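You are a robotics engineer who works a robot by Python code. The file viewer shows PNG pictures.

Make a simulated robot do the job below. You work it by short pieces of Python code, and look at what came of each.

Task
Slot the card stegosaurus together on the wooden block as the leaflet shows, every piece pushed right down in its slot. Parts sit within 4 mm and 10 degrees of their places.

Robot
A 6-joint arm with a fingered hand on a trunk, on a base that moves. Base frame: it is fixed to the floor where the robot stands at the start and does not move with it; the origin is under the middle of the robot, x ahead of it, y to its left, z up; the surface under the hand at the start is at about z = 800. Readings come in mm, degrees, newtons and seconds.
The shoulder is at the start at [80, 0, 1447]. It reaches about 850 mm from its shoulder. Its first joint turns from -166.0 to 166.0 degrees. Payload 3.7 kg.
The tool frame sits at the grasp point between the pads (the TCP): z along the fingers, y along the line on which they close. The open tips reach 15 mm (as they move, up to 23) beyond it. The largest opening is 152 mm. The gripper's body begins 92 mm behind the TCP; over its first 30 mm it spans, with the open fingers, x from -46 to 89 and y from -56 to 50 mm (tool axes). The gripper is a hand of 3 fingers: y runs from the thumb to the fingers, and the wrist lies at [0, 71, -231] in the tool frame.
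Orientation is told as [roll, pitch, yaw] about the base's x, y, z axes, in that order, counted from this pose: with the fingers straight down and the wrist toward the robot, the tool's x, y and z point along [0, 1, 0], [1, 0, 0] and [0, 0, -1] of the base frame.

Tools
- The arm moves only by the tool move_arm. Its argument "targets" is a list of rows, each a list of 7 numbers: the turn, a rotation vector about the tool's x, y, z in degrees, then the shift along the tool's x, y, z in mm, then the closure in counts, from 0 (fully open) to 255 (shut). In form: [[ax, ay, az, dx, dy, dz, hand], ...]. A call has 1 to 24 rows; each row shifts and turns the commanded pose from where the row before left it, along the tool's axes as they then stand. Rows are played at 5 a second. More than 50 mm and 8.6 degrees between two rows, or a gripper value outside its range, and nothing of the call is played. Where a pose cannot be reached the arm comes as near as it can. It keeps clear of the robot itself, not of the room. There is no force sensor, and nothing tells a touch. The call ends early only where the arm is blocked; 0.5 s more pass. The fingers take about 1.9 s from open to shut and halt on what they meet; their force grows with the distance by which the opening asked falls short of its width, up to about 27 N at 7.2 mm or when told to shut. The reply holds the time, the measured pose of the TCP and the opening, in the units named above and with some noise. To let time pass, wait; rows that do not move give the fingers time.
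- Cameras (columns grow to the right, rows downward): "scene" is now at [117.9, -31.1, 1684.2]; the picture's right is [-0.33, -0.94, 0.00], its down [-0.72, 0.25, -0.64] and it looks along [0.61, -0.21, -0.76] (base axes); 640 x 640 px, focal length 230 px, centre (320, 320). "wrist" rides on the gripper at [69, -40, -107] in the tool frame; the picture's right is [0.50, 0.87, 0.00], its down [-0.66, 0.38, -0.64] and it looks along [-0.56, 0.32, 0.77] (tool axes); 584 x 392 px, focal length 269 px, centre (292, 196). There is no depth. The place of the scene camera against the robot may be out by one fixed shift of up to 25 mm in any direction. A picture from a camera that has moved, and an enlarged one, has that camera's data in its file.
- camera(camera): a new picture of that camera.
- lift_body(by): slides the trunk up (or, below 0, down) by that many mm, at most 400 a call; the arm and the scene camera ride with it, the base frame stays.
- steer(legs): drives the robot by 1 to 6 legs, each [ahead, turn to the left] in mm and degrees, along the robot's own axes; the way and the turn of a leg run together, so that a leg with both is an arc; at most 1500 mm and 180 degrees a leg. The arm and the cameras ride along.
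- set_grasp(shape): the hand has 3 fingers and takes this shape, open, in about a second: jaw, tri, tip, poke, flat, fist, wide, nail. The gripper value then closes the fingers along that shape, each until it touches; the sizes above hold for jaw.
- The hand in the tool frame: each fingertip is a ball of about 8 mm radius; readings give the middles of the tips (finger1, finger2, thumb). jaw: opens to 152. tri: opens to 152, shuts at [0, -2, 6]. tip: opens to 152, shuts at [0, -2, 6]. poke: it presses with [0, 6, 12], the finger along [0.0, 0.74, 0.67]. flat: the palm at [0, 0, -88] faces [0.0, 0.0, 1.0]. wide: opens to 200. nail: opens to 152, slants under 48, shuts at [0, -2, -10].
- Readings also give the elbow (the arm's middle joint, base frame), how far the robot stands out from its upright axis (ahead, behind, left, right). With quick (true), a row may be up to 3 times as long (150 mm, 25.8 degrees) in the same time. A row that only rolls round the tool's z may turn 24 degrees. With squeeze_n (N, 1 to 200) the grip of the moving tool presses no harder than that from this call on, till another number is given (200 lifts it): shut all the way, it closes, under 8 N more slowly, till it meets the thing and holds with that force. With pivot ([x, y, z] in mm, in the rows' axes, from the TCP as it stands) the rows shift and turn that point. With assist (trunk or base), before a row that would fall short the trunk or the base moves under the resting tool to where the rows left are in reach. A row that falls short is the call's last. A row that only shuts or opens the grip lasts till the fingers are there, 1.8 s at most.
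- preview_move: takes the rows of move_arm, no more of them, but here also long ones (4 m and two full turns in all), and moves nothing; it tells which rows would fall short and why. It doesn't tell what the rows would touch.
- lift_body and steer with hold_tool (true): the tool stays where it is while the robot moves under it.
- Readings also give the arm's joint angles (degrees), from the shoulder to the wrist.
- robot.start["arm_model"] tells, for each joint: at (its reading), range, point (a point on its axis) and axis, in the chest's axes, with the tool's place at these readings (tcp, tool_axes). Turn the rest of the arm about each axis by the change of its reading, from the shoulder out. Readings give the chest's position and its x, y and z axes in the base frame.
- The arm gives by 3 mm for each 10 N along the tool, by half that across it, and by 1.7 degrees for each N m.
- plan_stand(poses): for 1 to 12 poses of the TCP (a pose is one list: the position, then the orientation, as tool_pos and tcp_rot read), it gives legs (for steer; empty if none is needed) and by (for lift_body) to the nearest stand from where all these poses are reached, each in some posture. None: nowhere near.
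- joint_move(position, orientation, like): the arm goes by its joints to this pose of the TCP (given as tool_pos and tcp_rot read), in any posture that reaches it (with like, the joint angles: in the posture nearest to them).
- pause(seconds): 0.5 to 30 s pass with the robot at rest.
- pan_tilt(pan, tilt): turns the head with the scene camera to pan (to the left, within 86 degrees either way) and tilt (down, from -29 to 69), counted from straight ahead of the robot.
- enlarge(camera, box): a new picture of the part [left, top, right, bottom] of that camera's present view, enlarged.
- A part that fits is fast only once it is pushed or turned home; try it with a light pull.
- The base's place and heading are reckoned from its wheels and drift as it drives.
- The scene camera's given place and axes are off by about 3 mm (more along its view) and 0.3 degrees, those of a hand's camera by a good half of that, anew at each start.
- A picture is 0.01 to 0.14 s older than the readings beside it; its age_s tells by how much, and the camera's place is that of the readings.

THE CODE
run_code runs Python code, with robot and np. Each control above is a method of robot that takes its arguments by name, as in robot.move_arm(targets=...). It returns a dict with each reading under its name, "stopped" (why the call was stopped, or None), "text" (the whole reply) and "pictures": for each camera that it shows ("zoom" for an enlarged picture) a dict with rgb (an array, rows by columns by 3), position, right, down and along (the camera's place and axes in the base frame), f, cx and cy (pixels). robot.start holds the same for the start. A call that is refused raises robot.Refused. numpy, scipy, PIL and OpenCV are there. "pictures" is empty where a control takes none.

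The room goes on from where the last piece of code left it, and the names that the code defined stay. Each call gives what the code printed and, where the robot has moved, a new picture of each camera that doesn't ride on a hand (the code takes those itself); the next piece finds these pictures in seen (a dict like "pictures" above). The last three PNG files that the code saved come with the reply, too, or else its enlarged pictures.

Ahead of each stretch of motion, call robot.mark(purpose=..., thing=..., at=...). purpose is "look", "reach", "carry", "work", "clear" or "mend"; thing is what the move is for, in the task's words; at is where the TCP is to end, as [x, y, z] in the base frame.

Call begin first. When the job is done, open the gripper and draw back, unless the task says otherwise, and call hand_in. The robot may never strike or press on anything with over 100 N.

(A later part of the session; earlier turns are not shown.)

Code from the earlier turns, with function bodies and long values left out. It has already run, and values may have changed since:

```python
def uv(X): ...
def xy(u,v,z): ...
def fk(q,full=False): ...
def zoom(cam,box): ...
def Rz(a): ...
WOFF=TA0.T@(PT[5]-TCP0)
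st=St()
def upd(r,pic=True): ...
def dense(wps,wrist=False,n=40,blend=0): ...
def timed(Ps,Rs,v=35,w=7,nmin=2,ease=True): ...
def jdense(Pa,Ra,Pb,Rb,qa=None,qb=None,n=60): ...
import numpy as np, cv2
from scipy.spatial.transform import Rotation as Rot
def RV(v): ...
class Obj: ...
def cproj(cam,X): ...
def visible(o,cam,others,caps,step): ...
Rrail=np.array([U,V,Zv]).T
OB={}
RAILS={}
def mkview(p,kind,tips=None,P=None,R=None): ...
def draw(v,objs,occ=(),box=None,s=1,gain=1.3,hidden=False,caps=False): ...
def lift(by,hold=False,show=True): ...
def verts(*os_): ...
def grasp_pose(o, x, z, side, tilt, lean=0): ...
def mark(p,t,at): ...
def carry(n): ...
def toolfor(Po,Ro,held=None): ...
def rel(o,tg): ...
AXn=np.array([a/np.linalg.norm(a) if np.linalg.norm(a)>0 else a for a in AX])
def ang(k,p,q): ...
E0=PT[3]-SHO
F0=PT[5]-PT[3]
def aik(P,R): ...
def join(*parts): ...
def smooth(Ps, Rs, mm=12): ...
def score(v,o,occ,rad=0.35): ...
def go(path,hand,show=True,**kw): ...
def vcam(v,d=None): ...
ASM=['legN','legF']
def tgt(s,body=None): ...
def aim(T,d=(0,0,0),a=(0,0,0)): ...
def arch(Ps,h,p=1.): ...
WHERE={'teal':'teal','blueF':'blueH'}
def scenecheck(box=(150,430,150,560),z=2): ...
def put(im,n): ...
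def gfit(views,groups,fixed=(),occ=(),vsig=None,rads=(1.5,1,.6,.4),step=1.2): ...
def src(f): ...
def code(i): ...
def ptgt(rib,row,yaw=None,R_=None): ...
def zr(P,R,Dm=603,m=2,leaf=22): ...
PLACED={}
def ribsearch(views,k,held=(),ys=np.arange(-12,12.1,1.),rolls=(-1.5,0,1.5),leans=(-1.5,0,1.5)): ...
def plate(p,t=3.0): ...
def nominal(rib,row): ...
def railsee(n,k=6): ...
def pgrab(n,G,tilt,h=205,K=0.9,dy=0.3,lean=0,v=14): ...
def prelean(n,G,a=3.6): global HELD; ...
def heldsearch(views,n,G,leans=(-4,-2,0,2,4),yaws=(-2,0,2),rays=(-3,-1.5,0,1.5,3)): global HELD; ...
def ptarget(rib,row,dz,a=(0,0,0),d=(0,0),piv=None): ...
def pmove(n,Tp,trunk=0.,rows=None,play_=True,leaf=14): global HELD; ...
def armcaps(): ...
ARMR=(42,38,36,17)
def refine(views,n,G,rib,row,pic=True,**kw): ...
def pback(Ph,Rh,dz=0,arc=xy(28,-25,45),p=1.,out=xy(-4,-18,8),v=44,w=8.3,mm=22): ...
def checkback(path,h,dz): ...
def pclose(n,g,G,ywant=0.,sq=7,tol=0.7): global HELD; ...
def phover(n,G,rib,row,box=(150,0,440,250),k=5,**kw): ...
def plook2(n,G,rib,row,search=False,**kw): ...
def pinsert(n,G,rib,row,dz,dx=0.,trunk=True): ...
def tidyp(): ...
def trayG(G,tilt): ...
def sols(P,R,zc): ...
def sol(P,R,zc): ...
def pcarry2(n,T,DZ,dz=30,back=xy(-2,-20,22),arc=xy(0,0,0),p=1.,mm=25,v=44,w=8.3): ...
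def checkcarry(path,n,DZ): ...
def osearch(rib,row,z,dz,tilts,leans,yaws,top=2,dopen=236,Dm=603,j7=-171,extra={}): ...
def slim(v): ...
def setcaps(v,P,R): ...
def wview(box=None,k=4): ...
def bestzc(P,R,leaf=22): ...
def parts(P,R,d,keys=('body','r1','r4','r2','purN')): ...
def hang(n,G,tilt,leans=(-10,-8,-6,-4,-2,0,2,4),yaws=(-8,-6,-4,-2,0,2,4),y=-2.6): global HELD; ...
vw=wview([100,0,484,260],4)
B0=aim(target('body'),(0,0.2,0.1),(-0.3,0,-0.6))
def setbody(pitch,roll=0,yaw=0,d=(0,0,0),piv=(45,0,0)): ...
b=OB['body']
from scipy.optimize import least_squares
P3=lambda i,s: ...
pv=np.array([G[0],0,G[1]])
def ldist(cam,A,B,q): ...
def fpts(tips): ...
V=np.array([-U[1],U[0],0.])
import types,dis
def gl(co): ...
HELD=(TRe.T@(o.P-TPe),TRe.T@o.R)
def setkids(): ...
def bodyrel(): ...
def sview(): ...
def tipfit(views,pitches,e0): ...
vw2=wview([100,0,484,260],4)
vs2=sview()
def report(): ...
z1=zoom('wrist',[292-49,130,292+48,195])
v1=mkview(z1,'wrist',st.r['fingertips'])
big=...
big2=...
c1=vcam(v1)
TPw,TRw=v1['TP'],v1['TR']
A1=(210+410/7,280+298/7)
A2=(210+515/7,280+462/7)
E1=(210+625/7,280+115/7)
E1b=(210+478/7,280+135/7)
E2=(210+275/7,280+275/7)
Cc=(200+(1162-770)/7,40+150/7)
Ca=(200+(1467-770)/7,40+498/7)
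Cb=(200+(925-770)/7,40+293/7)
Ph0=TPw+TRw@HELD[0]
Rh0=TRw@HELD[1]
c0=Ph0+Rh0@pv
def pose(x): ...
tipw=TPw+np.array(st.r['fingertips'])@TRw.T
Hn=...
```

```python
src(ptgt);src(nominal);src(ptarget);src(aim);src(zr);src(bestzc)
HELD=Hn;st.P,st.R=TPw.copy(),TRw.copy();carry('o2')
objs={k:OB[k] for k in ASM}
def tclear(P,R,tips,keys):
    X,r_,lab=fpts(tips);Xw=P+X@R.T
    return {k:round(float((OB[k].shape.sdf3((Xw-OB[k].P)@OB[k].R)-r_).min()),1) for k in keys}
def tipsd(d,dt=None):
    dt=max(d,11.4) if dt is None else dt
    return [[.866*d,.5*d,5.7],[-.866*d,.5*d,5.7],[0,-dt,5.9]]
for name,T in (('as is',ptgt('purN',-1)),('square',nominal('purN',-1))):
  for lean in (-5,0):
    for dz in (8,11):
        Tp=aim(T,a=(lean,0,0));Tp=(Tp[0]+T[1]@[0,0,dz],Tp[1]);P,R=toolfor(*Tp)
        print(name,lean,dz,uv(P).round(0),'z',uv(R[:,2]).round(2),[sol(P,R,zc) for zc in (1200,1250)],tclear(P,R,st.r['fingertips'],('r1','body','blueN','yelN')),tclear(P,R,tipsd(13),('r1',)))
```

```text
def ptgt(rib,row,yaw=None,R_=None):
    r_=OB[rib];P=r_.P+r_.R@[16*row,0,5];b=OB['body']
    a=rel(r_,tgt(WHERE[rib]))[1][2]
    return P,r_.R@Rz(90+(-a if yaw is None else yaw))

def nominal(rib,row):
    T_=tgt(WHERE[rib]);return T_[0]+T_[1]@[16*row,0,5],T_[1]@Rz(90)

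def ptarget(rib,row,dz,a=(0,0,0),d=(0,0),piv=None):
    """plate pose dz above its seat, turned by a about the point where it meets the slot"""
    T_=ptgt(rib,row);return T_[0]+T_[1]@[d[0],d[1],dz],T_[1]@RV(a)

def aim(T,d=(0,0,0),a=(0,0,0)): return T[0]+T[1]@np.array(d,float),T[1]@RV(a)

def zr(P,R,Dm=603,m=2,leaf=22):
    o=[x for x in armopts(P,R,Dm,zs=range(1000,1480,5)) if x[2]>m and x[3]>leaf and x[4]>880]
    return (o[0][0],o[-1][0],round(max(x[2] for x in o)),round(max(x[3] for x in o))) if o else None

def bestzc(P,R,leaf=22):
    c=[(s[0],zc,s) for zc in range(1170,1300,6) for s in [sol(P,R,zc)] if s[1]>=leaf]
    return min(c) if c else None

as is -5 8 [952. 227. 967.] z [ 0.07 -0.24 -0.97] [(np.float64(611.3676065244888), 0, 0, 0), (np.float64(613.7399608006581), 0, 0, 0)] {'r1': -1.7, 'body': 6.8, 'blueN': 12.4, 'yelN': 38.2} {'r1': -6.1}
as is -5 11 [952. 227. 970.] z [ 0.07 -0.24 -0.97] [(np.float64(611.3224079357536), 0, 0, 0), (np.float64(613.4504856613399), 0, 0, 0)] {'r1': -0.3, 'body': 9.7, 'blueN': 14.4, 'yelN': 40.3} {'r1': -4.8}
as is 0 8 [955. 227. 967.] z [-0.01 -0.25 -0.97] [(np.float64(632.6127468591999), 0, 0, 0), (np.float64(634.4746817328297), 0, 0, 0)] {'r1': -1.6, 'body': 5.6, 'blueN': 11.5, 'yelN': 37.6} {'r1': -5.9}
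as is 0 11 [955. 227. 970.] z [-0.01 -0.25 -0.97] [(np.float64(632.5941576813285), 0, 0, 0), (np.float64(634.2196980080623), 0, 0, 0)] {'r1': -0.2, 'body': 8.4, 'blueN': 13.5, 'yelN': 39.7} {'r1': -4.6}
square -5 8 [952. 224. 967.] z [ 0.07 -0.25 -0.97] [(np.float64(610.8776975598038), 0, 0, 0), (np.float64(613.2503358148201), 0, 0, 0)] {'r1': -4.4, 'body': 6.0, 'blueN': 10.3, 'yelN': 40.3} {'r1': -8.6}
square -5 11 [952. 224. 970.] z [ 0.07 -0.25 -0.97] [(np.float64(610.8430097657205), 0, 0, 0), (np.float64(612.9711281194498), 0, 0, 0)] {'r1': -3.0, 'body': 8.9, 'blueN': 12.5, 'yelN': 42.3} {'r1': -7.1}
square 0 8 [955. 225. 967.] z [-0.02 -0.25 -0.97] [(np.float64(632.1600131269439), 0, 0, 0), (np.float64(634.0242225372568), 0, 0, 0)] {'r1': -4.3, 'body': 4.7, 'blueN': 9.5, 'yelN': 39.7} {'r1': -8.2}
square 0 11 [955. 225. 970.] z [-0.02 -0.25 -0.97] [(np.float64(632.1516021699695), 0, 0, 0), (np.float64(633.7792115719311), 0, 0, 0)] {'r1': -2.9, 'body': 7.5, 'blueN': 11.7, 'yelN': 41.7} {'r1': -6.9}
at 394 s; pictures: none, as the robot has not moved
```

```python
import linecache
for k,x in RAILS.items(): print(k,uv(x.P).round(1),x.shape.p.round(1).tolist(),getattr(x.shape,'t',None),np.degrees(Rot.from_matrix(Rrail.T@x.R).as_rotvec()).round(1))
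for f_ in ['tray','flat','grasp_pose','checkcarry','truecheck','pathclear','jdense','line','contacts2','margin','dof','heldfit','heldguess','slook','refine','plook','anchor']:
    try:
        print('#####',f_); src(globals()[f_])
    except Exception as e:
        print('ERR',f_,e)
```

```text
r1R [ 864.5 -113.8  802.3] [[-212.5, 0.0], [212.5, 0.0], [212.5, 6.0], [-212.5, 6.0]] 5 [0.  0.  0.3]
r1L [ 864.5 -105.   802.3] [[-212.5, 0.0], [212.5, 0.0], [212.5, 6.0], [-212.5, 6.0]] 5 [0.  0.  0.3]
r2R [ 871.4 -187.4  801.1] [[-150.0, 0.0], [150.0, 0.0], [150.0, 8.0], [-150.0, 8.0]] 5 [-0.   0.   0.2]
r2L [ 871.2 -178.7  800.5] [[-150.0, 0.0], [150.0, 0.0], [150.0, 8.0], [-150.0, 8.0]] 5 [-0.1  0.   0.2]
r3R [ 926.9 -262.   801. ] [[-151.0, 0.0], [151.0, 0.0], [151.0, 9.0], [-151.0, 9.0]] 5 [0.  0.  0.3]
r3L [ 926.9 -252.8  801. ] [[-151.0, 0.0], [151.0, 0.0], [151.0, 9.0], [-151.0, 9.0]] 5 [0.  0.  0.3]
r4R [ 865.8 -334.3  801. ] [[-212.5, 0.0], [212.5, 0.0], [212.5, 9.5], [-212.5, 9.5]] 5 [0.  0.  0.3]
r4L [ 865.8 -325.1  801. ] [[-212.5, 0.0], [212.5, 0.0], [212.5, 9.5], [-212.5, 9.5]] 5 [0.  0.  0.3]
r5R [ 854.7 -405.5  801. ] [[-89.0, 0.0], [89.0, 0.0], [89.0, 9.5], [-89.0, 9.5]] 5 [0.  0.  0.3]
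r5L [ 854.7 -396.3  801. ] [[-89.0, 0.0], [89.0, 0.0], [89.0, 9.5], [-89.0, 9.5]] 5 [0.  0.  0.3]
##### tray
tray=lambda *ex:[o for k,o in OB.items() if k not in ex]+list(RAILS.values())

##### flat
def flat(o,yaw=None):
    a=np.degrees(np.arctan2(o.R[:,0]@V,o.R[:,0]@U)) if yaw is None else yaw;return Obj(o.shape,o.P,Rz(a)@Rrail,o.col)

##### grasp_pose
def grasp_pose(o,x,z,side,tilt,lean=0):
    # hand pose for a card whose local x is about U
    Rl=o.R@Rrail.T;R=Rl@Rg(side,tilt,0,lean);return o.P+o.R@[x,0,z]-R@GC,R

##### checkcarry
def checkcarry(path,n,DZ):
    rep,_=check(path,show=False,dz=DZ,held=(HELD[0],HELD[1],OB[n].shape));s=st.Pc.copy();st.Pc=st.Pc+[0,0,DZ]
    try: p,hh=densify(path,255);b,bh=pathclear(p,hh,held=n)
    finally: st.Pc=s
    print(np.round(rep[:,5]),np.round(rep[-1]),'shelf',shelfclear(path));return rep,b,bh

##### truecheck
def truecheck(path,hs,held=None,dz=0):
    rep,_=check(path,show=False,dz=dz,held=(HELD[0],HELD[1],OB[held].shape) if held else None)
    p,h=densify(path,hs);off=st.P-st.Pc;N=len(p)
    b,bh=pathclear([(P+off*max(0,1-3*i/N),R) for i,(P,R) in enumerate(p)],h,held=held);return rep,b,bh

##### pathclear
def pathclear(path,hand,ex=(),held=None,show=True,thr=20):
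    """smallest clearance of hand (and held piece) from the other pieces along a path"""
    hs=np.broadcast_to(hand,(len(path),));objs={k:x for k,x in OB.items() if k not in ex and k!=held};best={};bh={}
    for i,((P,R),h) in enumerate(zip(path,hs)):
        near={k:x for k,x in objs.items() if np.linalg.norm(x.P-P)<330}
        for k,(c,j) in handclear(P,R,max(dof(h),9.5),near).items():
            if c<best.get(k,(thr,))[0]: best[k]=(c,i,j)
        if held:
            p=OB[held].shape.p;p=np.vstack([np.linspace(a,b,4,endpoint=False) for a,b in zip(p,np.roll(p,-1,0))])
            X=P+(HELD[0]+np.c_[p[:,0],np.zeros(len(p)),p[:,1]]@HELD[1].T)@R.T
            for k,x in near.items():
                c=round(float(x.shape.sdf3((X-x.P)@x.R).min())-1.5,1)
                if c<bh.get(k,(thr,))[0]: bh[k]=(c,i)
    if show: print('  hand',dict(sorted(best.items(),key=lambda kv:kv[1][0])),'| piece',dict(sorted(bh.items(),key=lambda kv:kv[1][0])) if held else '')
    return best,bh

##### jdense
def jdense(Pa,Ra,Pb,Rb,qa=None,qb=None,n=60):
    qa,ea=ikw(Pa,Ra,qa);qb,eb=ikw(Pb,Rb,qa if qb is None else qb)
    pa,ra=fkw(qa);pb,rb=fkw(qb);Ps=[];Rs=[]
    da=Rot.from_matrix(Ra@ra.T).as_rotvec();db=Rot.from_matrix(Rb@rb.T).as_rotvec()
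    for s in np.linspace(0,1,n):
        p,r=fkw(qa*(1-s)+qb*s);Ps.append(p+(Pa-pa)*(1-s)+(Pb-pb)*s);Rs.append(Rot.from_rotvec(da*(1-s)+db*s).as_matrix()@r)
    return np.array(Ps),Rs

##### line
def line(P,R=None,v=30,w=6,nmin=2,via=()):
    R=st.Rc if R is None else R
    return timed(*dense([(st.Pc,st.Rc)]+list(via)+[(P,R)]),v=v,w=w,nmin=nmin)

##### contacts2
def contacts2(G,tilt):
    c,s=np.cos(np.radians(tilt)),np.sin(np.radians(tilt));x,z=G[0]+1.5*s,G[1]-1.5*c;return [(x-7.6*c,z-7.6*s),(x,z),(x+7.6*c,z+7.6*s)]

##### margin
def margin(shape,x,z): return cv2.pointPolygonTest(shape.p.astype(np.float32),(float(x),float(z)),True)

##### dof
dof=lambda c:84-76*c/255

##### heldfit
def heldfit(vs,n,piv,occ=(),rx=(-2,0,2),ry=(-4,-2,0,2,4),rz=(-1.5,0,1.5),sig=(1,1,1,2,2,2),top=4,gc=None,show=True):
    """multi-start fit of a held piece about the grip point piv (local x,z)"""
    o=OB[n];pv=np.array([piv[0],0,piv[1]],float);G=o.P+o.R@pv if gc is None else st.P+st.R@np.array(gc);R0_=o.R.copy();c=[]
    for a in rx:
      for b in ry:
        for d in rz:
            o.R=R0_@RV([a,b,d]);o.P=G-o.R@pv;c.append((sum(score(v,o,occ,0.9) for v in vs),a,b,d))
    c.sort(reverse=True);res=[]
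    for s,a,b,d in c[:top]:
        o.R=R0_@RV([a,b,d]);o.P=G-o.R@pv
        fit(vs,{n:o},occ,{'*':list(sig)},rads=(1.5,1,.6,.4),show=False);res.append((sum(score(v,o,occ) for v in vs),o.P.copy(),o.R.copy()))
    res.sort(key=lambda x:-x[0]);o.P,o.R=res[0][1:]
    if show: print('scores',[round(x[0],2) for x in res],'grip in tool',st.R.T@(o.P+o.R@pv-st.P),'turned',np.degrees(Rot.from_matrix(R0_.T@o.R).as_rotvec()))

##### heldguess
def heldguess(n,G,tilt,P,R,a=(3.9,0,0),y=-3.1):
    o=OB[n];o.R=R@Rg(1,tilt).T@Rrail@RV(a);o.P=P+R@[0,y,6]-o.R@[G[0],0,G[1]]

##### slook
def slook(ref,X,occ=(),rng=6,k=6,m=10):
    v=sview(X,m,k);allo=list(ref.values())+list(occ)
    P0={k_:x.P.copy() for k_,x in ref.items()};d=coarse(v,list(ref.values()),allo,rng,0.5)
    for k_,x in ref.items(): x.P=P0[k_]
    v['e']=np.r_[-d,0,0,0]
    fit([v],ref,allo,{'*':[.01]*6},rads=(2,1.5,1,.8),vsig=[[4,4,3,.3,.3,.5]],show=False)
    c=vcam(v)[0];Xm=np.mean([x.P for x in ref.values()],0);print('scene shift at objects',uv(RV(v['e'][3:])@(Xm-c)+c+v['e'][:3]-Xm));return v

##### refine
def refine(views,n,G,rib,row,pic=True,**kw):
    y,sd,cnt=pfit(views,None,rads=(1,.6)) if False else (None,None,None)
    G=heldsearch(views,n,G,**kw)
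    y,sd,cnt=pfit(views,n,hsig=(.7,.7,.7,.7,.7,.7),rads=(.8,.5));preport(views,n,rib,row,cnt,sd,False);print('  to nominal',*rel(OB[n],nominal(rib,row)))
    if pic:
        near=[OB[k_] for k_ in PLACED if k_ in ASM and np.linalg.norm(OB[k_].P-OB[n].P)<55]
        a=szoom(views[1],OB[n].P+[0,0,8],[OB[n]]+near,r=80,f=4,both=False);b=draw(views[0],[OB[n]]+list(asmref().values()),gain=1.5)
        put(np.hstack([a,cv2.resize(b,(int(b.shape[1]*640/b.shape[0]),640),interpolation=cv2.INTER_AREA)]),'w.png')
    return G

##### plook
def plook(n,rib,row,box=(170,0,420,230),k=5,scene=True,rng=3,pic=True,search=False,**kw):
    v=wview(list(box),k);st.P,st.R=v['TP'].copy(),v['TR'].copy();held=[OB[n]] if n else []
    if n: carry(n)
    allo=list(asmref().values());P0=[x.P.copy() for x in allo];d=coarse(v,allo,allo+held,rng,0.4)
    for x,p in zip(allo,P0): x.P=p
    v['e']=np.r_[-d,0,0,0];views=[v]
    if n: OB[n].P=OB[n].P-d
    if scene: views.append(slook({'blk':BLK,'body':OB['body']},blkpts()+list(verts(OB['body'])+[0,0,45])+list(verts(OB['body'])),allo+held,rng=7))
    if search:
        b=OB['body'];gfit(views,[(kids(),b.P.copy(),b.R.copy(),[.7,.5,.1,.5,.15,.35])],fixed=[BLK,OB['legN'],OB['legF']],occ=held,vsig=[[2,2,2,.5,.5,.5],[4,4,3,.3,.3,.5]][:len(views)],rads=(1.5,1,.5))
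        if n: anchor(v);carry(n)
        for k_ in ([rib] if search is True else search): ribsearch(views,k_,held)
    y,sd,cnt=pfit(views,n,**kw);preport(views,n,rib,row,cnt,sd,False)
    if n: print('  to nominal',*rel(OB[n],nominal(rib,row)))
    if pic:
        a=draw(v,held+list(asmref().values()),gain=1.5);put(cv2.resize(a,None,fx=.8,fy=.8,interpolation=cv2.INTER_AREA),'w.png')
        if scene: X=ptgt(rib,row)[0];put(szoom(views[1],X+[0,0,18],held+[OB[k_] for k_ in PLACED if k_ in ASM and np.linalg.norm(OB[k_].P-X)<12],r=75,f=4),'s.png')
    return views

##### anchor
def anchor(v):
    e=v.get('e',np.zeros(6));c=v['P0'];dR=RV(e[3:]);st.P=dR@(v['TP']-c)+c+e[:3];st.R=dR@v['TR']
at 394 s; pictures: none, as the robot has not moved
```

```python
import re,ast
sview0=sview
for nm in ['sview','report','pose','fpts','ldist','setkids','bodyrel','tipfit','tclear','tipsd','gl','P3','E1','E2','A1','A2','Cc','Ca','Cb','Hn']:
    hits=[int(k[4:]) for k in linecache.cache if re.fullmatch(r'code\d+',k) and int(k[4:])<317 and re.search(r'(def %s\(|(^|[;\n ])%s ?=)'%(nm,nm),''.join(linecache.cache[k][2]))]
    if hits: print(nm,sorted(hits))
def restore(nm,upto=317):
    for i in sorted([int(k[4:]) for k in linecache.cache if re.fullmatch(r'code\d+',k) and int(k[4:])<upto],reverse=True):
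        t_=code(i)
        if 'def %s('%nm in t_:
            for nd in ast.parse(t_).body:
                if isinstance(nd,ast.FunctionDef) and nd.name==nm:
                    exec(compile(ast.Module([nd],[]),'code%d'%i,'exec'),globals());print('restored',nm,i);return
restore('sview');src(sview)
names={'report','pose','fpts','ldist','setkids','bodyrel','tipfit','tclear','tipsd','gl','P3','E1','E2','A1','A2','Cc','Ca','Cb','Hn','f','T','Tp','P','R','name','lean','dz','s_','s7','tipw','TPw','TRw'}
for k_,f_ in list(globals().items()):
    if isinstance(f_,types.FunctionType) and f_.__code__.co_filename.startswith('code') and int(f_.__code__.co_filename[4:])<317:
        u_=gl(f_.__code__)&names
        if u_: print(k_,f_.__code__.co_filename,u_)
```

```text
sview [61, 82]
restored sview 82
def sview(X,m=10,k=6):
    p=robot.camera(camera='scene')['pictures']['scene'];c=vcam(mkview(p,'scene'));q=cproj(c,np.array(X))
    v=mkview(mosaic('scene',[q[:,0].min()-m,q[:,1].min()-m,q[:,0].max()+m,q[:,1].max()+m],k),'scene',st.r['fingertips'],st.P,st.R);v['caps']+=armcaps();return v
at 394 s; pictures: none, as the robot has not moved
```

```python
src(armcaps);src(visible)
p=robot.camera(camera='scene')['pictures']['scene'];s0=robot.start
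print(s0['head pan, tilt'],s0['chest position'],s0['pictures']['scene']['position'])
print(st.r['head pan, tilt'],st.CA.T@(np.array(p['position'])-st.chest),np.array(s0['chest axes'])@(np.array(s0['pictures']['scene']['position'])-s0['chest position']))
print(uv(np.array(p['position'])),uv(st.chest))
for u_ in (740,780,820,860,900):
  for pit in (0,-8):
    T=(xy(u_,-109.3,814.3),Rrail@RV([0,pit,0]));P,R=toolfor(*T)
    print(u_,pit,uv(P).round(0),uv(P+R@WOFF).round(0),[sol(P,R,zc) for zc in (1200,1283,1340)])
```

```text
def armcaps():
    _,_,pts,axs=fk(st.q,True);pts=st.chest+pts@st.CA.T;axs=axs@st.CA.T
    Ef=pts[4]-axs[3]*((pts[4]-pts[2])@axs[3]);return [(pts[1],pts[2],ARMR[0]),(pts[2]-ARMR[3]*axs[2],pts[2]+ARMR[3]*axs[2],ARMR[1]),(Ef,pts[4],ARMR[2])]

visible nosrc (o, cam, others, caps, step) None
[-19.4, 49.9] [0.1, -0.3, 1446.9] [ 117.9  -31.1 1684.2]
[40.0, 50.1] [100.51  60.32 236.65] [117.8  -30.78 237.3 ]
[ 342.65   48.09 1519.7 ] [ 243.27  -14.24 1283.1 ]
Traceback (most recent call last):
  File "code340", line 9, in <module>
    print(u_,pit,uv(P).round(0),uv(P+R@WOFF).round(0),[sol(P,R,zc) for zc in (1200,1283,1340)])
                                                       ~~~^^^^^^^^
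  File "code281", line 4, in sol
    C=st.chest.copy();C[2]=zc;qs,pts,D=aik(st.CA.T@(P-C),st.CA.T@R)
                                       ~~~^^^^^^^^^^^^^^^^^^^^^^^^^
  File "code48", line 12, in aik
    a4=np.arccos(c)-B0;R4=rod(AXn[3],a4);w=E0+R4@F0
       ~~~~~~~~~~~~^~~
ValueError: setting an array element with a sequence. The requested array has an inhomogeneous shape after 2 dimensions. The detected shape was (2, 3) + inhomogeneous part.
at 394 s; pictures: none, as the robot has not moved
```

```python
BODY0=B0
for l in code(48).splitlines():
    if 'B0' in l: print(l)
assigned=set()
for k in linecache.cache:
    if re.fullmatch(r'code\d+',k) and int(k[4:])>=314:
        for nd in ast.parse(''.join(linecache.cache[k][2])).body:
            if isinstance(nd,ast.FunctionDef): assigned.add(nd.name);continue
            for x in ast.walk(nd):
                if isinstance(x,ast.Name) and isinstance(x.ctx,ast.Store): assigned.add(x.id)
for k_,f_ in list(globals().items()):
    if isinstance(f_,types.FunctionType) and f_.__code__.co_filename.startswith('code') and int(f_.__code__.co_filename[4:])<314:
        u_=gl(f_.__code__)&assigned
        if u_: print(k_,f_.__code__.co_filename,u_)
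```

```text
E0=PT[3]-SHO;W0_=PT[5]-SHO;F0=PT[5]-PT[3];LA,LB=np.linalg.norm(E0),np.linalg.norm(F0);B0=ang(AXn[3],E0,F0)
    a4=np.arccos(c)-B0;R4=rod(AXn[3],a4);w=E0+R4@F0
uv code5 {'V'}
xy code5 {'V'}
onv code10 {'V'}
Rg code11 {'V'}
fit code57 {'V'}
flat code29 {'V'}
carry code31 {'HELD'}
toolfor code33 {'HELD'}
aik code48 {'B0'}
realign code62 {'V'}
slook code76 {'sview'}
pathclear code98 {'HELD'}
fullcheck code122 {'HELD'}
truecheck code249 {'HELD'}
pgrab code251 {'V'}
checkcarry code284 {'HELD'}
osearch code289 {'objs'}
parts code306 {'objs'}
at 394 s; pictures: none, as the robot has not moved
```

```python
B0=ang(AXn[3],E0,F0);print(B0,sol(st.P,st.R,st.chest[2]),st.q)
def bodyrel(): return np.degrees(Rot.from_matrix(BODY0[1].T@b.R).as_rotvec()).round(1),(BODY0[1].T@(b.P+b.R@[45,0,0]-BODY0[0])-[45,0,0]).round(1)
def setbody(pitch,roll=0,yaw=0,d=(0,0,0),piv=(45,0,0)):
    R=BODY0[1]@RV([roll,pitch,yaw]);c=BODY0[0]+BODY0[1]@(np.array(piv,float)+d);b.P,b.R=c-R@np.array(piv,float),R
    setkids()
def headcam(pan,zc):
    C=st.chest.copy();C[2]=zc;return C+st.CA@(np.array([5.,4.5,236.8])*[1,0,1]+Rz(pan)@[112,0,0]+Rz(pan)@[0,-0,0])
# fit: offset = c + Rz(pan) a
Am=np.vstack([np.c_[np.eye(2),Rz(a_)[:2,:2]] for a_ in (-19.4,40.)]);sol_=np.linalg.solve(Am,[117.8,-30.78,100.51,60.32]);print(sol_)
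def headcam(pan,zc):
    C=st.chest.copy();C[2]=zc;return C+st.CA@(np.r_[sol_[:2],236.8]+Rz(pan)@np.r_[sol_[2:],0])
def segd(A,B,C,D):
    s=np.linspace(0,1,60)[:,None];X=A+(B-A)*s;d=D-C;t=np.clip((X-C)@d/(d@d),0,1)[:,None];return np.linalg.norm(X-C-t*d,axis=1).min()
def seen_(P,R,zc,pan,X):
    C=st.chest.copy();C[2]=zc;qs,pts,D=aik(st.CA.T@(P-C),st.CA.T@R)
    if not qs: return None
    q=min(qs,key=lambda q:q[5]);_,_,pts,axs=fk(q,True);pts=C+pts@st.CA.T;axs=axs@st.CA.T
    Ef=pts[4]-axs[3]*((pts[4]-pts[2])@axs[3]);caps=[(pts[1],pts[2],ARMR[0]),(pts[2]-ARMR[3]*axs[2],pts[2]+ARMR[3]*axs[2],ARMR[1]),(Ef,pts[4],ARMR[2])]
    caps+=[(P+R@[0,0,-125],P+R@[0,0,-140],56),(P+R@[0,0,-146],P+R@WOFF,45),(P+R@[30,-20,-125],P+R@[72,-42,-110],20)]
    c=headcam(pan,zc);return round(min(segd(c,X,a_,b_)-r_ for a_,b_,r_ in caps))
for u_ in (780,820,860,900):
  for pit in (0,8):
    T=(xy(u_,-109.3,814.3),Rrail@RV([0,-pit,0]));P,R=toolfor(*T)
    print(u_,pit,uv(P).round(0),uv(P+R@WOFF).round(0),[tuple(map(float,sol(P,R,zc))) for zc in (1200,1283)],[seen_(P,R,1283,pan,T[0]) for pan in (-40,0,40)])
```

```text
0.24931183491183814 (np.float64(600.1), 70, np.float64(-156.7), 31) [ -19.1   70.6    0.    31.1   -8.1  -62.3 -157. ]
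[29.3  -0.39 93.57  0.73]
Traceback (most recent call last):
  File "code342", line 24, in <module>
    print(u_,pit,uv(P).round(0),uv(P+R@WOFF).round(0),[tuple(map(float,sol(P,R,zc))) for zc in (1200,1283)],[seen_(P,R,1283,pan,T[0]) for pan in (-40,0,40)])
                                                                       ~~~^^^^^^^^
  File "code281", line 7, in sol
    return (round(D,1),round(leafclear(pu,MU@P,MU@R)),round(j7,1),round(q[3]))
                             ~~~~~~~~~^^^^^^^^^^^^^^
  File "code48", line 27, in leafclear
    return min(segd(LFP,S,Eu)-50,segd(LFP,Eu,Ef+1e-3)-45,segd(LFP,Ef,Wr)-41,segd(LFP,Wr,hb)-45,segd(LFP,hb,P+R@[0,0,-50])-58,segd(LFP,hb,P+R@[69,-40,-107])-28)
               ~~~~^^^^^^^^^^
TypeError: segd() missing 1 required positional argument: 'D'
at 394 s; pictures: none, as the robot has not moved
```

```python
m_segd=segd;restore('segd')
def m_clash(frm=338):
    assigned=set()
    for k in linecache.cache:
        if re.fullmatch(r'code\d+',k) and int(k[4:])>=frm:
            for nd in ast.parse(''.join(linecache.cache[k][2])).body:
                if isinstance(nd,ast.FunctionDef): assigned.add(nd.name);continue
                for x in ast.walk(nd):
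                    if isinstance(x,ast.Name) and isinstance(x.ctx,ast.Store): assigned.add(x.id)
    for k_,f_ in list(globals().items()):
        if isinstance(f_,types.FunctionType) and f_.__code__.co_filename.startswith('code') and int(f_.__code__.co_filename[4:])<314:
            u_=gl(f_.__code__)&assigned
            if u_: print(k_,f_.__code__.co_filename,u_)
m_clash()
def m_seen(P,R,zc,pan,X):
    C=st.chest.copy();C[2]=zc;qs,pts,D=aik(st.CA.T@(P-C),st.CA.T@R)
    if not qs: return None
    q=min(qs,key=lambda q:q[5]);_,_,pts,axs=fk(q,True);pts=C+pts@st.CA.T;axs=axs@st.CA.T
    Ef=pts[4]-axs[3]*((pts[4]-pts[2])@axs[3]);caps=[(pts[1],pts[2],ARMR[0]),(pts[2]-ARMR[3]*axs[2],pts[2]+ARMR[3]*axs[2],ARMR[1]),(Ef,pts[4],ARMR[2])]
    caps+=[(P+R@[0,0,-125],P+R@[0,0,-140],56),(P+R@[0,0,-146],P+R@WOFF,45),(P+R@[30,-20,-125],P+R@[72,-42,-110],20)]
    c=headcam(pan,zc);return round(min(m_segd(c,X,a_,b_)-r_ for a_,b_,r_ in caps))
print('now',m_seen(st.P,st.R,st.chest[2],40,OB['o2'].P),m_seen(st.P,st.R,st.chest[2],80,OB['o2'].P))
for u_ in (740,760,780,800,820):
  for pit in (0,8):
    T=(xy(u_,-109.3,814.3),Rrail@RV([0,-pit,0]));P,R=toolfor(*T)
    print(u_,pit,uv(P).round(0),uv(P+R@WOFF).round(0),[tuple(map(float,sol(P,R,zc))) for zc in (1200,1283)],[m_seen(P,R,1283,pan,T[0]) for pan in (-60,-30,0,40)])
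```

```text
restored segd 12
clear_uv code12 {'segd'}
aik code48 {'B0'}
leafclear code48 {'segd'}
now -8 11
740 0 [ 738. -112.  846.] [ 760.  -60. 1080.] [(455.7, 69.0, -151.4, 97.0), (484.3, 73.0, -143.4, 88.0)] [24, 12, -1, -18]
740 8 [ 734. -112.  845.] [ 723.  -60. 1080.] [(420.1, 72.0, -149.5, 107.0), (450.9, 77.0, -141.6, 98.0)] [21, 9, -5, -20]
760 0 [ 758. -112.  846.] [ 780.  -60. 1080.] [(475.0, 65.0, -149.6, 91.0), (502.4, 72.0, -141.8, 82.0)] [24, 13, -1, -18]
760 8 [ 754. -112.  845.] [ 743.  -60. 1080.] [(439.2, 70.0, -147.9, 102.0), (468.7, 75.0, -140.3, 93.0)] [21, 10, -5, -21]
780 0 [ 778. -112.  846.] [ 800.  -60. 1080.] [(494.2, 62.0, -147.6, 85.0), (520.6, 70.0, -140.1, 76.0)] [24, 12, -2, -19]
780 8 [ 774. -112.  845.] [ 763.  -60. 1080.] [(458.4, 68.0, -146.3, 96.0), (486.7, 73.0, -138.9, 88.0)] [21, 10, -5, -22]
800 0 [ 798. -112.  846.] [ 820.  -60. 1080.] [(513.6, 62.0, -145.6, 79.0), (539.0, 69.0, -138.3, 69.0)] [24, 12, -2, -20]
800 8 [ 794. -112.  845.] [ 783.  -60. 1080.] [(477.6, 65.0, -144.6, 91.0), (504.9, 72.0, -137.4, 82.0)] [21, 10, -5, -22]
820 0 [ 818. -112.  846.] [ 840.  -60. 1080.] [(532.9, 61.0, -143.4, 71.0), (557.5, 69.0, -136.1, 61.0)] [24, 12, -3, -22]
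820 8 [ 814. -112.  845.] [ 803.  -60. 1080.] [(496.9, 62.0, -142.8, 84.0), (523.1, 70.0, -135.8, 75.0)] [22, 10, -5, -22]
at 394 s; pictures: none, as the robot has not moved
```

```python
n='o2';o=OB[n];UR=835.
for u_ in (800,835,860):
    oo=Obj(o.shape,xy(u_,-109.3,814),Rrail,o.col);Pg,Rg_=grasp_pose(oo,-2.3,23.5,1,9);print(u_,[tuple(map(float,sol(Pg,Rg_,zc))) for zc in (1260,1283,1300)])
m_T=(xy(UR,-109.3,814.3+40),Rrail@RV([0,-7,0]));print('lowest corner first:',[(i,round(float((m_T[1]@P3(i,0))[2]),1)) for i in (7,3)])
Pt,Rt=toolfor(*m_T);off=(st.P-st.Pc)
P2=st.Pc+xy(-22,0,24);Pe=Pt+[0,0,30]
Pj,Rj=jdense(P2,st.Rc,Pe,Rt)
for arc in (xy(0,0,30),xy(0,0,50),xy(15,0,50)):
    path=timed(*smooth(*join(dense([(st.Pc,st.Rc),(P2,st.Rc)]),(arch(Pj,arc,1.),Rj),dense([(Pe,Rt),(Pt,Rt)])),mm=20),v=38,w=7)
    rep,b_,bh=checkcarry(path,n,0)
```

```text
800 [(477.1, 54.0, -105.1, 91.0), (486.7, 55.0, -102.2, 88.0), (494.3, 55.0, -100.1, 85.0)]
835 [(509.4, 53.0, -101.7, 80.0), (518.4, 53.0, -98.9, 77.0), (525.6, 54.0, -96.8, 74.0)]
860 [(532.7, 52.0, -98.9, 71.0), (541.3, 53.0, -96.2, 68.0), (548.2, 53.0, -94.0, 65.0)]
lowest corner first: [(7, -13.0), (3, -10.6)]
  rows 14 maxD 586.7 viol 0.0 leaf 12 wall 97 elbowz 964 jump 10
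  hand {'r2': (13.1, 13, 60), 'r1': (14.8, 0, 1), 'r3': (16.4, 16, 60)} | piece {'purN': (10.5, 0), 'r1': (12.2, 11), 'r2': (12.9, 14), 'r3': (16.9, 17)}
[48. 36. 29. 21. 15. 12. 13. 18. 27. 39. 52. 67. 71. 70.] [ 829. -112.  885.  527.    0.   70.  210.  964.    7.   41.   73.  -29.  -94. -138.] shelf 65.19727075795993
  rows 14 maxD 586.5 viol 0.0 leaf 15 wall 85 elbowz 964 jump 10
  hand {'r1': (14.8, 0, 1)} | piece {'purN': (10.5, 0), 'r1': (13.1, 12), 'r2': (13.8, 15), 'r3': (17.8, 18)}
[48. 37. 31. 25. 18. 15. 16. 23. 31. 41. 54. 67. 71. 70.] [ 829. -112.  885.  527.    0.   70.  210.  964.    7.   41.   73.  -29.  -94. -138.] shelf 53.634053551176876
  rows 14 maxD 586.4 viol 0.0 leaf 23 wall 83 elbowz 964 jump 9
  hand {'r1': (14.9, 0, 1), 'r2': (19.4, 12, 60)} | piece {'r2': (4.9, 15), 'r3': (7.3, 17), 'r1': (7.4, 11), 'purN': (10.5, 0)}
[48. 38. 35. 32. 28. 24. 23. 27. 34. 43. 54. 67. 71. 70.] [ 829. -112.  885.  527.    0.   70.  210.  964.    7.   41.   73.  -29.  -94. -138.] shelf 51.730709673109985
at 394 s; pictures: none, as the robot has not moved
```

```python
DZ=32;P0=st.Pc+[0,0,DZ];P2=P0+xy(-14,-4,4)
Pj,Rj=jdense(P2,st.Rc,Pe,Rt)
for arc in (xy(5,0,25),xy(12,0,35),xy(12,0,45)):
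    path=timed(*smooth(*join(dense([(P0,st.Rc),(P2,st.Rc)]),(arch(Pj,arc,1.),Rj),dense([(Pe,Rt),(Pt,Rt)])),mm=20),v=38,w=7)
    rep,b_,bh=checkcarry(path,n,DZ)
```

```text
rows 13 maxD 583.9 viol 0.0 leaf 35 wall 84 elbowz 989 jump 4
  hand {'r3': (15.5, 13, 60), 'r2': (16.6, 10, 60)} | piece {'r2': (3.7, 12), 'r1': (4.7, 9), 'r3': (6.6, 15), 'o4': (14.4, 19)}
[70. 60. 52. 44. 37. 35. 35. 38. 46. 56. 68. 72. 71.] [ 829. -112.  885.  538.    0.   71.  210.  989.    7.   39.   69.  -29.  -89. -135.] shelf 52.08103445589907
  rows 14 maxD 584.5 viol 0.0 leaf 40 wall 83 elbowz 989 jump 4
  hand {} | piece {'r2': (-0.2, 13), 'r3': (1.6, 16), 'r1': (5.9, 10), 'o4': (16.2, 20)}
[71. 62. 58. 52. 46. 41. 40. 41. 44. 50. 59. 70. 72. 71.] [ 829. -112.  885.  538.    0.   71.  210.  989.    7.   39.   69.  -29.  -89. -135.] shelf 51.04487088046845
  rows 14 maxD 584.4 viol 0.0 leaf 41 wall 77 elbowz 989 jump 4
  hand {} | piece {'r2': (3.8, 13), 'r3': (5.9, 16), 'r1': (9.2, 9)}
[71. 63. 59. 54. 48. 43. 41. 43. 46. 52. 60. 70. 72. 71.] [ 829. -112.  885.  538.    0.   71.  210.  989.    7.   39.   69.  -29.  -89. -135.] shelf 46.431258393308724
at 394 s; pictures: none, as the robot has not moved
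```

```python
for bk,arc in ((xy(-26,-14,6),xy(5,0,45)),(xy(-20,-25,8),xy(5,0,50)),(xy(-18,-40,10),xy(0,0,50))):
    P2=P0+bk;Pj,Rj=jdense(P2,st.Rc,Pe,Rt)
    path=timed(*smooth(*join(dense([(P0,st.Rc),(P2,st.Rc)]),(arch(Pj,arc,1.),Rj),dense([(Pe,Rt),(Pt,Rt)])),mm=20),v=38,w=7)
    rep,b_,bh=checkcarry(path,n,DZ)
```

```text
rows 14 maxD 583.3 viol 0.0 leaf 34 wall 79 elbowz 989 jump 11
  hand {} | piece {'r2': (17.8, 14)}
[69. 50. 46. 41. 36. 34. 35. 39. 43. 50. 59. 70. 72. 71.] [ 829. -112.  885.  538.    0.   71.  210.  989.    7.   39.   69.  -29.  -89. -135.] shelf 46.90619108127595
  rows 14 maxD 584.9 viol 0.0 leaf 37 wall 73 elbowz 989 jump 10
  hand {} | piece {'r2': (16.3, 13), 'r1': (19.2, 10)}
[71. 53. 48. 43. 39. 37. 37. 42. 46. 52. 61. 70. 72. 71.] [ 829. -112.  885.  538.    0.   71.  210.  989.    7.   39.   69.  -29.  -89. -135.] shelf 41.48950303953089
  rows 14 maxD 586.6 viol 0.0 leaf 35 wall 73 elbowz 989 jump 10
  hand {} | piece {'r1': (18.5, 9), 'r2': (18.6, 13)}
[73. 54. 45. 40. 36. 35. 37. 42. 47. 53. 61. 70. 72. 71.] [ 829. -112.  885.  538.    0.   71.  210.  989.    7.   39.   69.  -29.  -89. -135.] shelf 40.83965656491746
at 394 s; pictures: none, as the robot has not moved
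```

```python
P2=P0+xy(-25,-16,6);Pj,Rj=jdense(P2,st.Rc,Pe,Rt)
path=timed(*smooth(*join(dense([(P0,st.Rc),(P2,st.Rc)]),(arch(Pj,xy(6,0,46),1.),Rj),dense([(Pe,Rt),(Pt,Rt)])),mm=20),v=36,w=6.5)
rep,b_,bh=checkcarry(path,n,DZ)
assert rep[:,4].max()==0 and rep[:,5].min()>28 and all(c[0]>13 for c in bh.values())
mark('mend','orange plate',Pt-[0,0,40])
lift(DZ)
r=go(path,255)
r=robot.pan_tilt(pan=-45,tilt=58);upd(r);print(st.r['head pan, tilt'])
carry(n)
m_w=wview([200,40,400,230],5);m_s=sview(list(verts(o))+[xy(UR-70,-109,802),xy(UR+70,-109,802),xy(UR,-185,802)],10,6)
put(draw(m_w,[o],gain=1.6),'a.png');put(draw(m_s,[],gain=1.7,s=1.5),'b.png')
```

```text
rows 14 maxD 583.5 viol 0.0 leaf 35 wall 78 elbowz 989 jump 11
  hand {} | piece {'r2': (17.6, 14), 'r1': (19.3, 10)}
[69. 51. 46. 41. 37. 35. 36. 40. 44. 51. 60. 70. 72. 71.] [ 829. -112.  885.  538.    0.   71.  210.  989.    7.   39.   69.  -29.  -89. -135.] shelf 45.97901091287058
t 395.0 P [ 950.72  225.79 1023.17] P-cmd [ 4.43 -1.59 -0.2 ] rot-cmd [0.66 0.67 0.02] w 3.0 tips [[6.9, 4.2, 5.0], [-8.7, 5.3, 5.5], [0.4, -7.2, 5.8]] q [-19.1, 70.4, 0.0, 31.2, -8.1, -62.2, -157.0] chest [ 243.56  -14.18 1317.4 ]
t 398.3 P [ 833.57 -114.72  886.68] P-cmd [ 4.26 -3.19  1.63] rot-cmd [0.64 0.71 0.04] w 3.4 tips [[6.9, 4.2, 5.0], [-8.7, 5.3, 5.5], [0.1, -6.3, 5.5]] q [7.2, 40.7, 0.0, 65.9, -28.4, -87.9, -135.2] chest [ 243.21  -14.46 1317.4 ]
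[-45.0, 58.0]
at 400 s; pictures: scene, a.png, b.png
```

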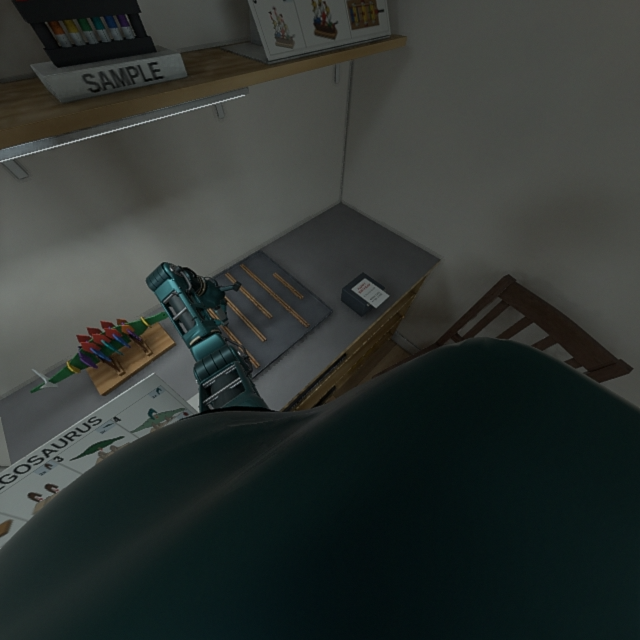

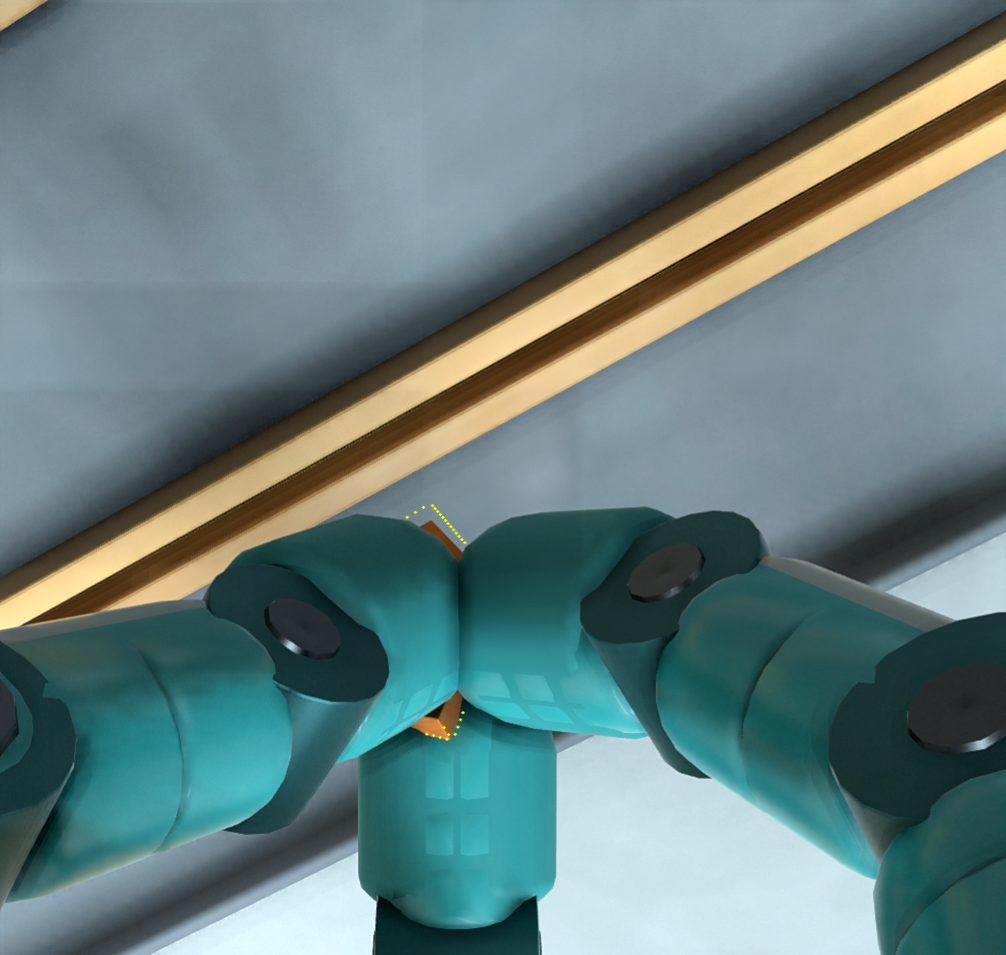

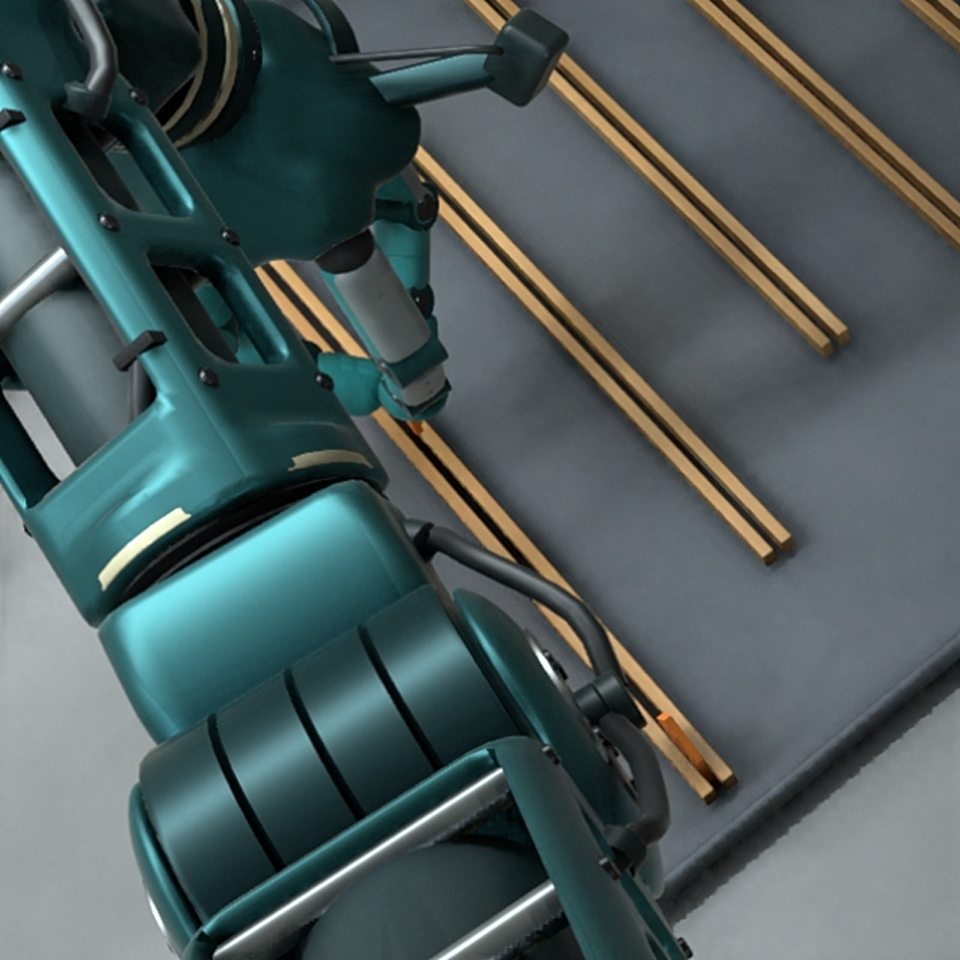

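```python
z1=zoom('wrist',[292-49,130,292+48,195]);v1=mkview(z1,'wrist',st.r['fingertips'])
big=cv2.resize(np.clip(z1['rgb'][280:370,210:320]*2.2,0,255).astype(np.uint8),None,fx=7,fy=7,interpolation=cv2.INTER_CUBIC)
big2=cv2.resize(np.clip(z1['rgb'][40:130,200:310]*2.6,0,255).astype(np.uint8),None,fx=7,fy=7,interpolation=cv2.INTER_CUBIC)
put(np.hstack([big,big2]),'a.png')
put(cv2.resize(np.clip(m_s['img'][230:320,230:320]*2,0,255).astype(np.uint8),None,fx=10,fy=10,interpolation=cv2.INTER_CUBIC),'b.png')
m_R=[RAILS[k] for k in RAILS]
for v_ in (m_w,m_s): v_['e']=np.zeros(6)
m_ref={k:RAILS[k] for k in ('r1R','r1L','r2R','r2L','r3R','r3L')}
put(np.hstack([draw(m_w,list(m_ref.values()),gain=1.4)[:800],draw(m_s,list(m_ref.values())+[o,OB['o1']],gain=1.6,s=1.25)]),'c.png')
```

```text
at 400 s; pictures: a.png, b.png, c.png
```

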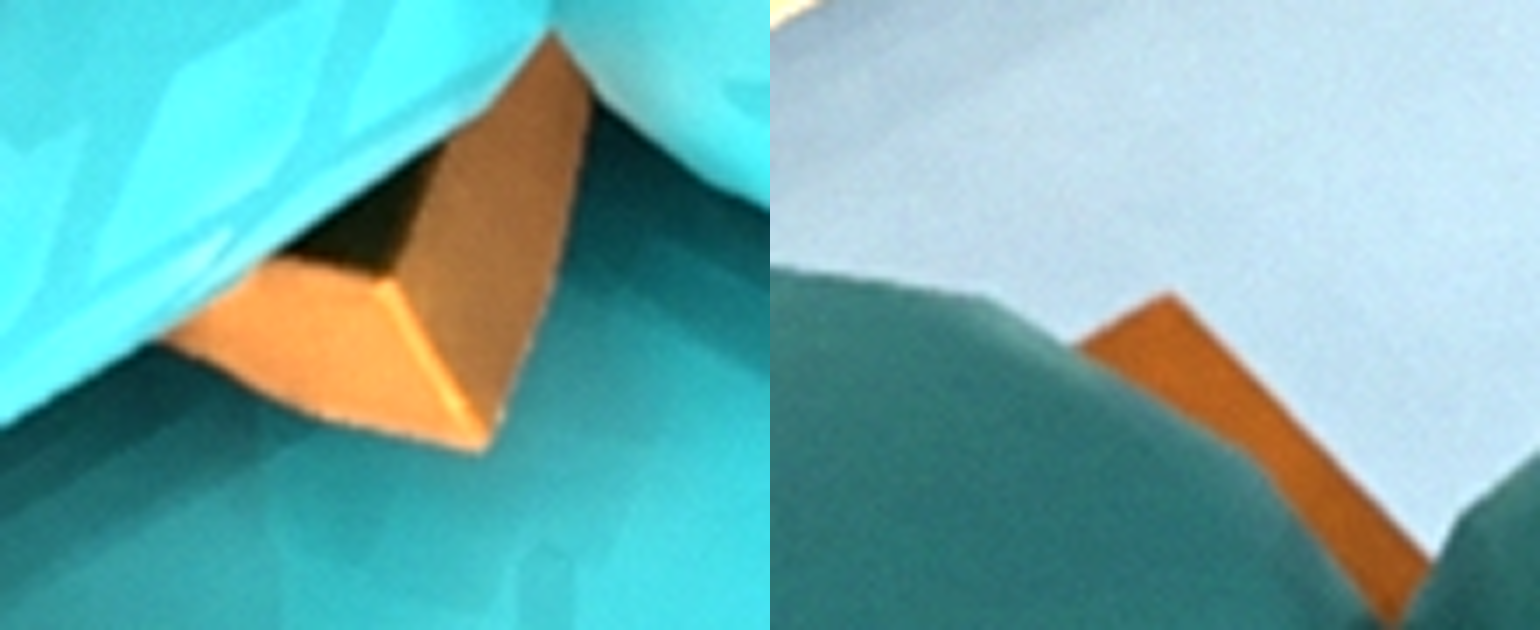

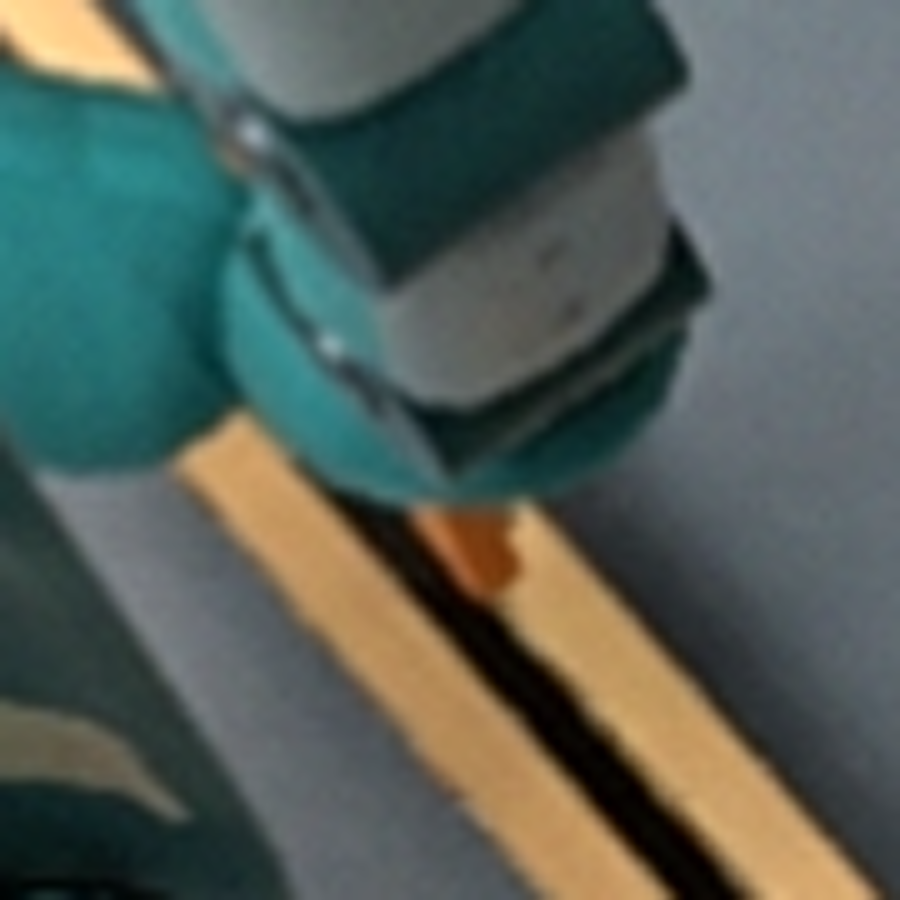

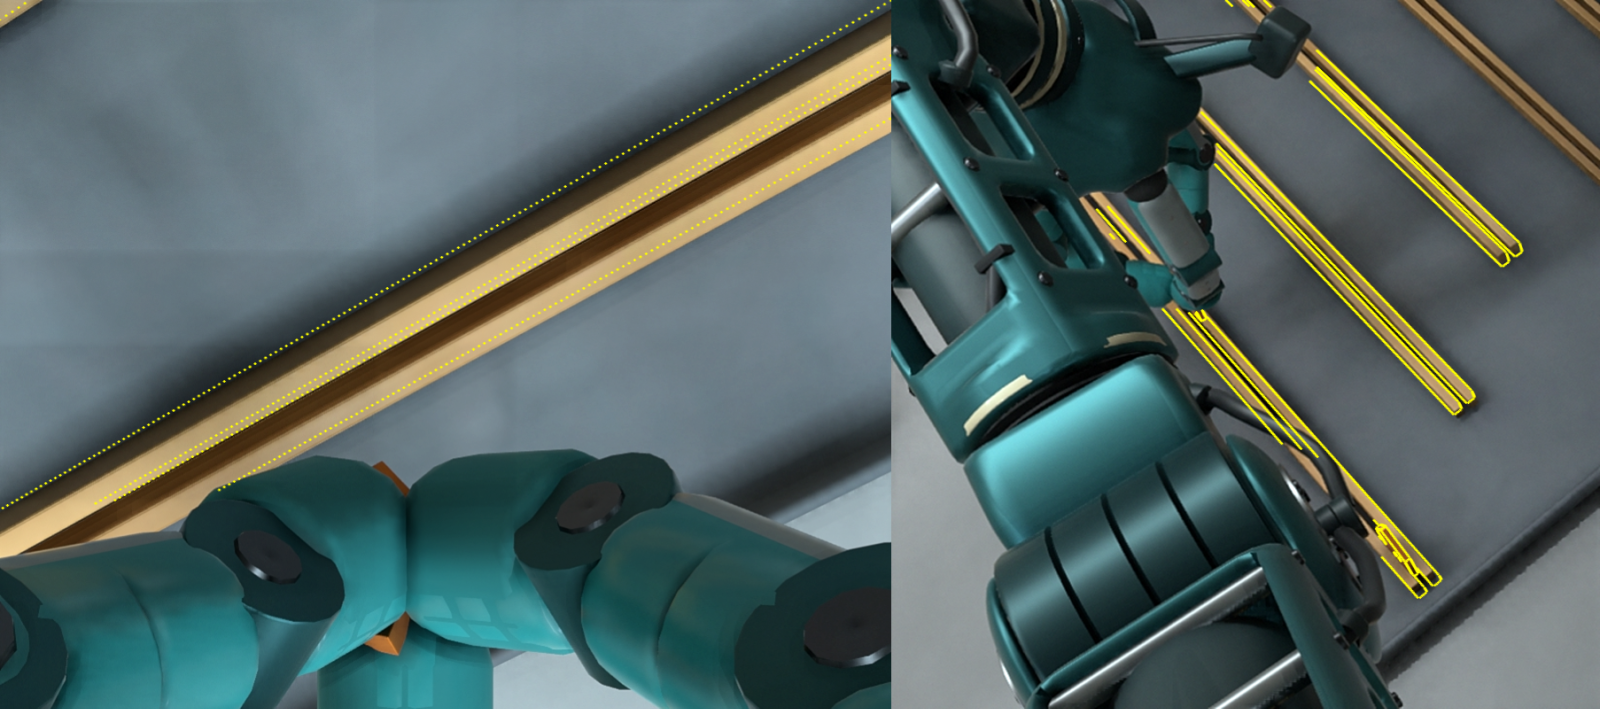

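```python
m_all=list(m_ref.values())
def m_railfit(vs_list):
    for v_ in vs_list:
        objs_=m_all if v_['kind']=='scene' else [RAILS['r1R'],RAILS['r1L']]
        best=None
        for s in np.arange(-4,4.1,.5):
            v_['e']=np.r_[V*s,0,0,0];sc=sum(score(v_,x,objs_,0.6) for x in objs_[:2])
            if best is None or sc>best[0]: best=(sc,s)
        v_['e']=np.r_[V*best[1],0,0,0]
        y,sd,cnt=gfit([v_],[(objs_[2:],xy(800,-200,800),Rrail,[1,.5,.5,0.01,.01,.05])] if len(objs_)>2 else [([],xy(800,-200,800),Rrail,[0]*6)],fixed=objs_[:2],vsig=[[4,4,3,.3,.3,.5] if v_['kind']=='scene' else [2,2,1,.3,.3,.4]],rads=(1.2,.8,.5))
        print(v_['kind'],best[1],uv(v_['e'][:3]).round(2),v_['e'][3:].round(2),cnt)
m_railfit([m_w,m_s])
put(np.hstack([draw(m_w,m_all[:2],gain=1.4)[:800],draw(m_s,m_all+[o,OB['o1']],gain=1.6,box=(200,200,400,400),s=4)]),'c.png')
```

```text
wrist -1.0 [ 0.05 -4.81  3.76] [ 0.65 -0.18  0.28] (261, 266)
scene 1.0 [-4.45 -7.23  6.5 ] [ 0.29 -0.15  0.56] (1350, 1483)
at 400 s; pictures: c.png
```

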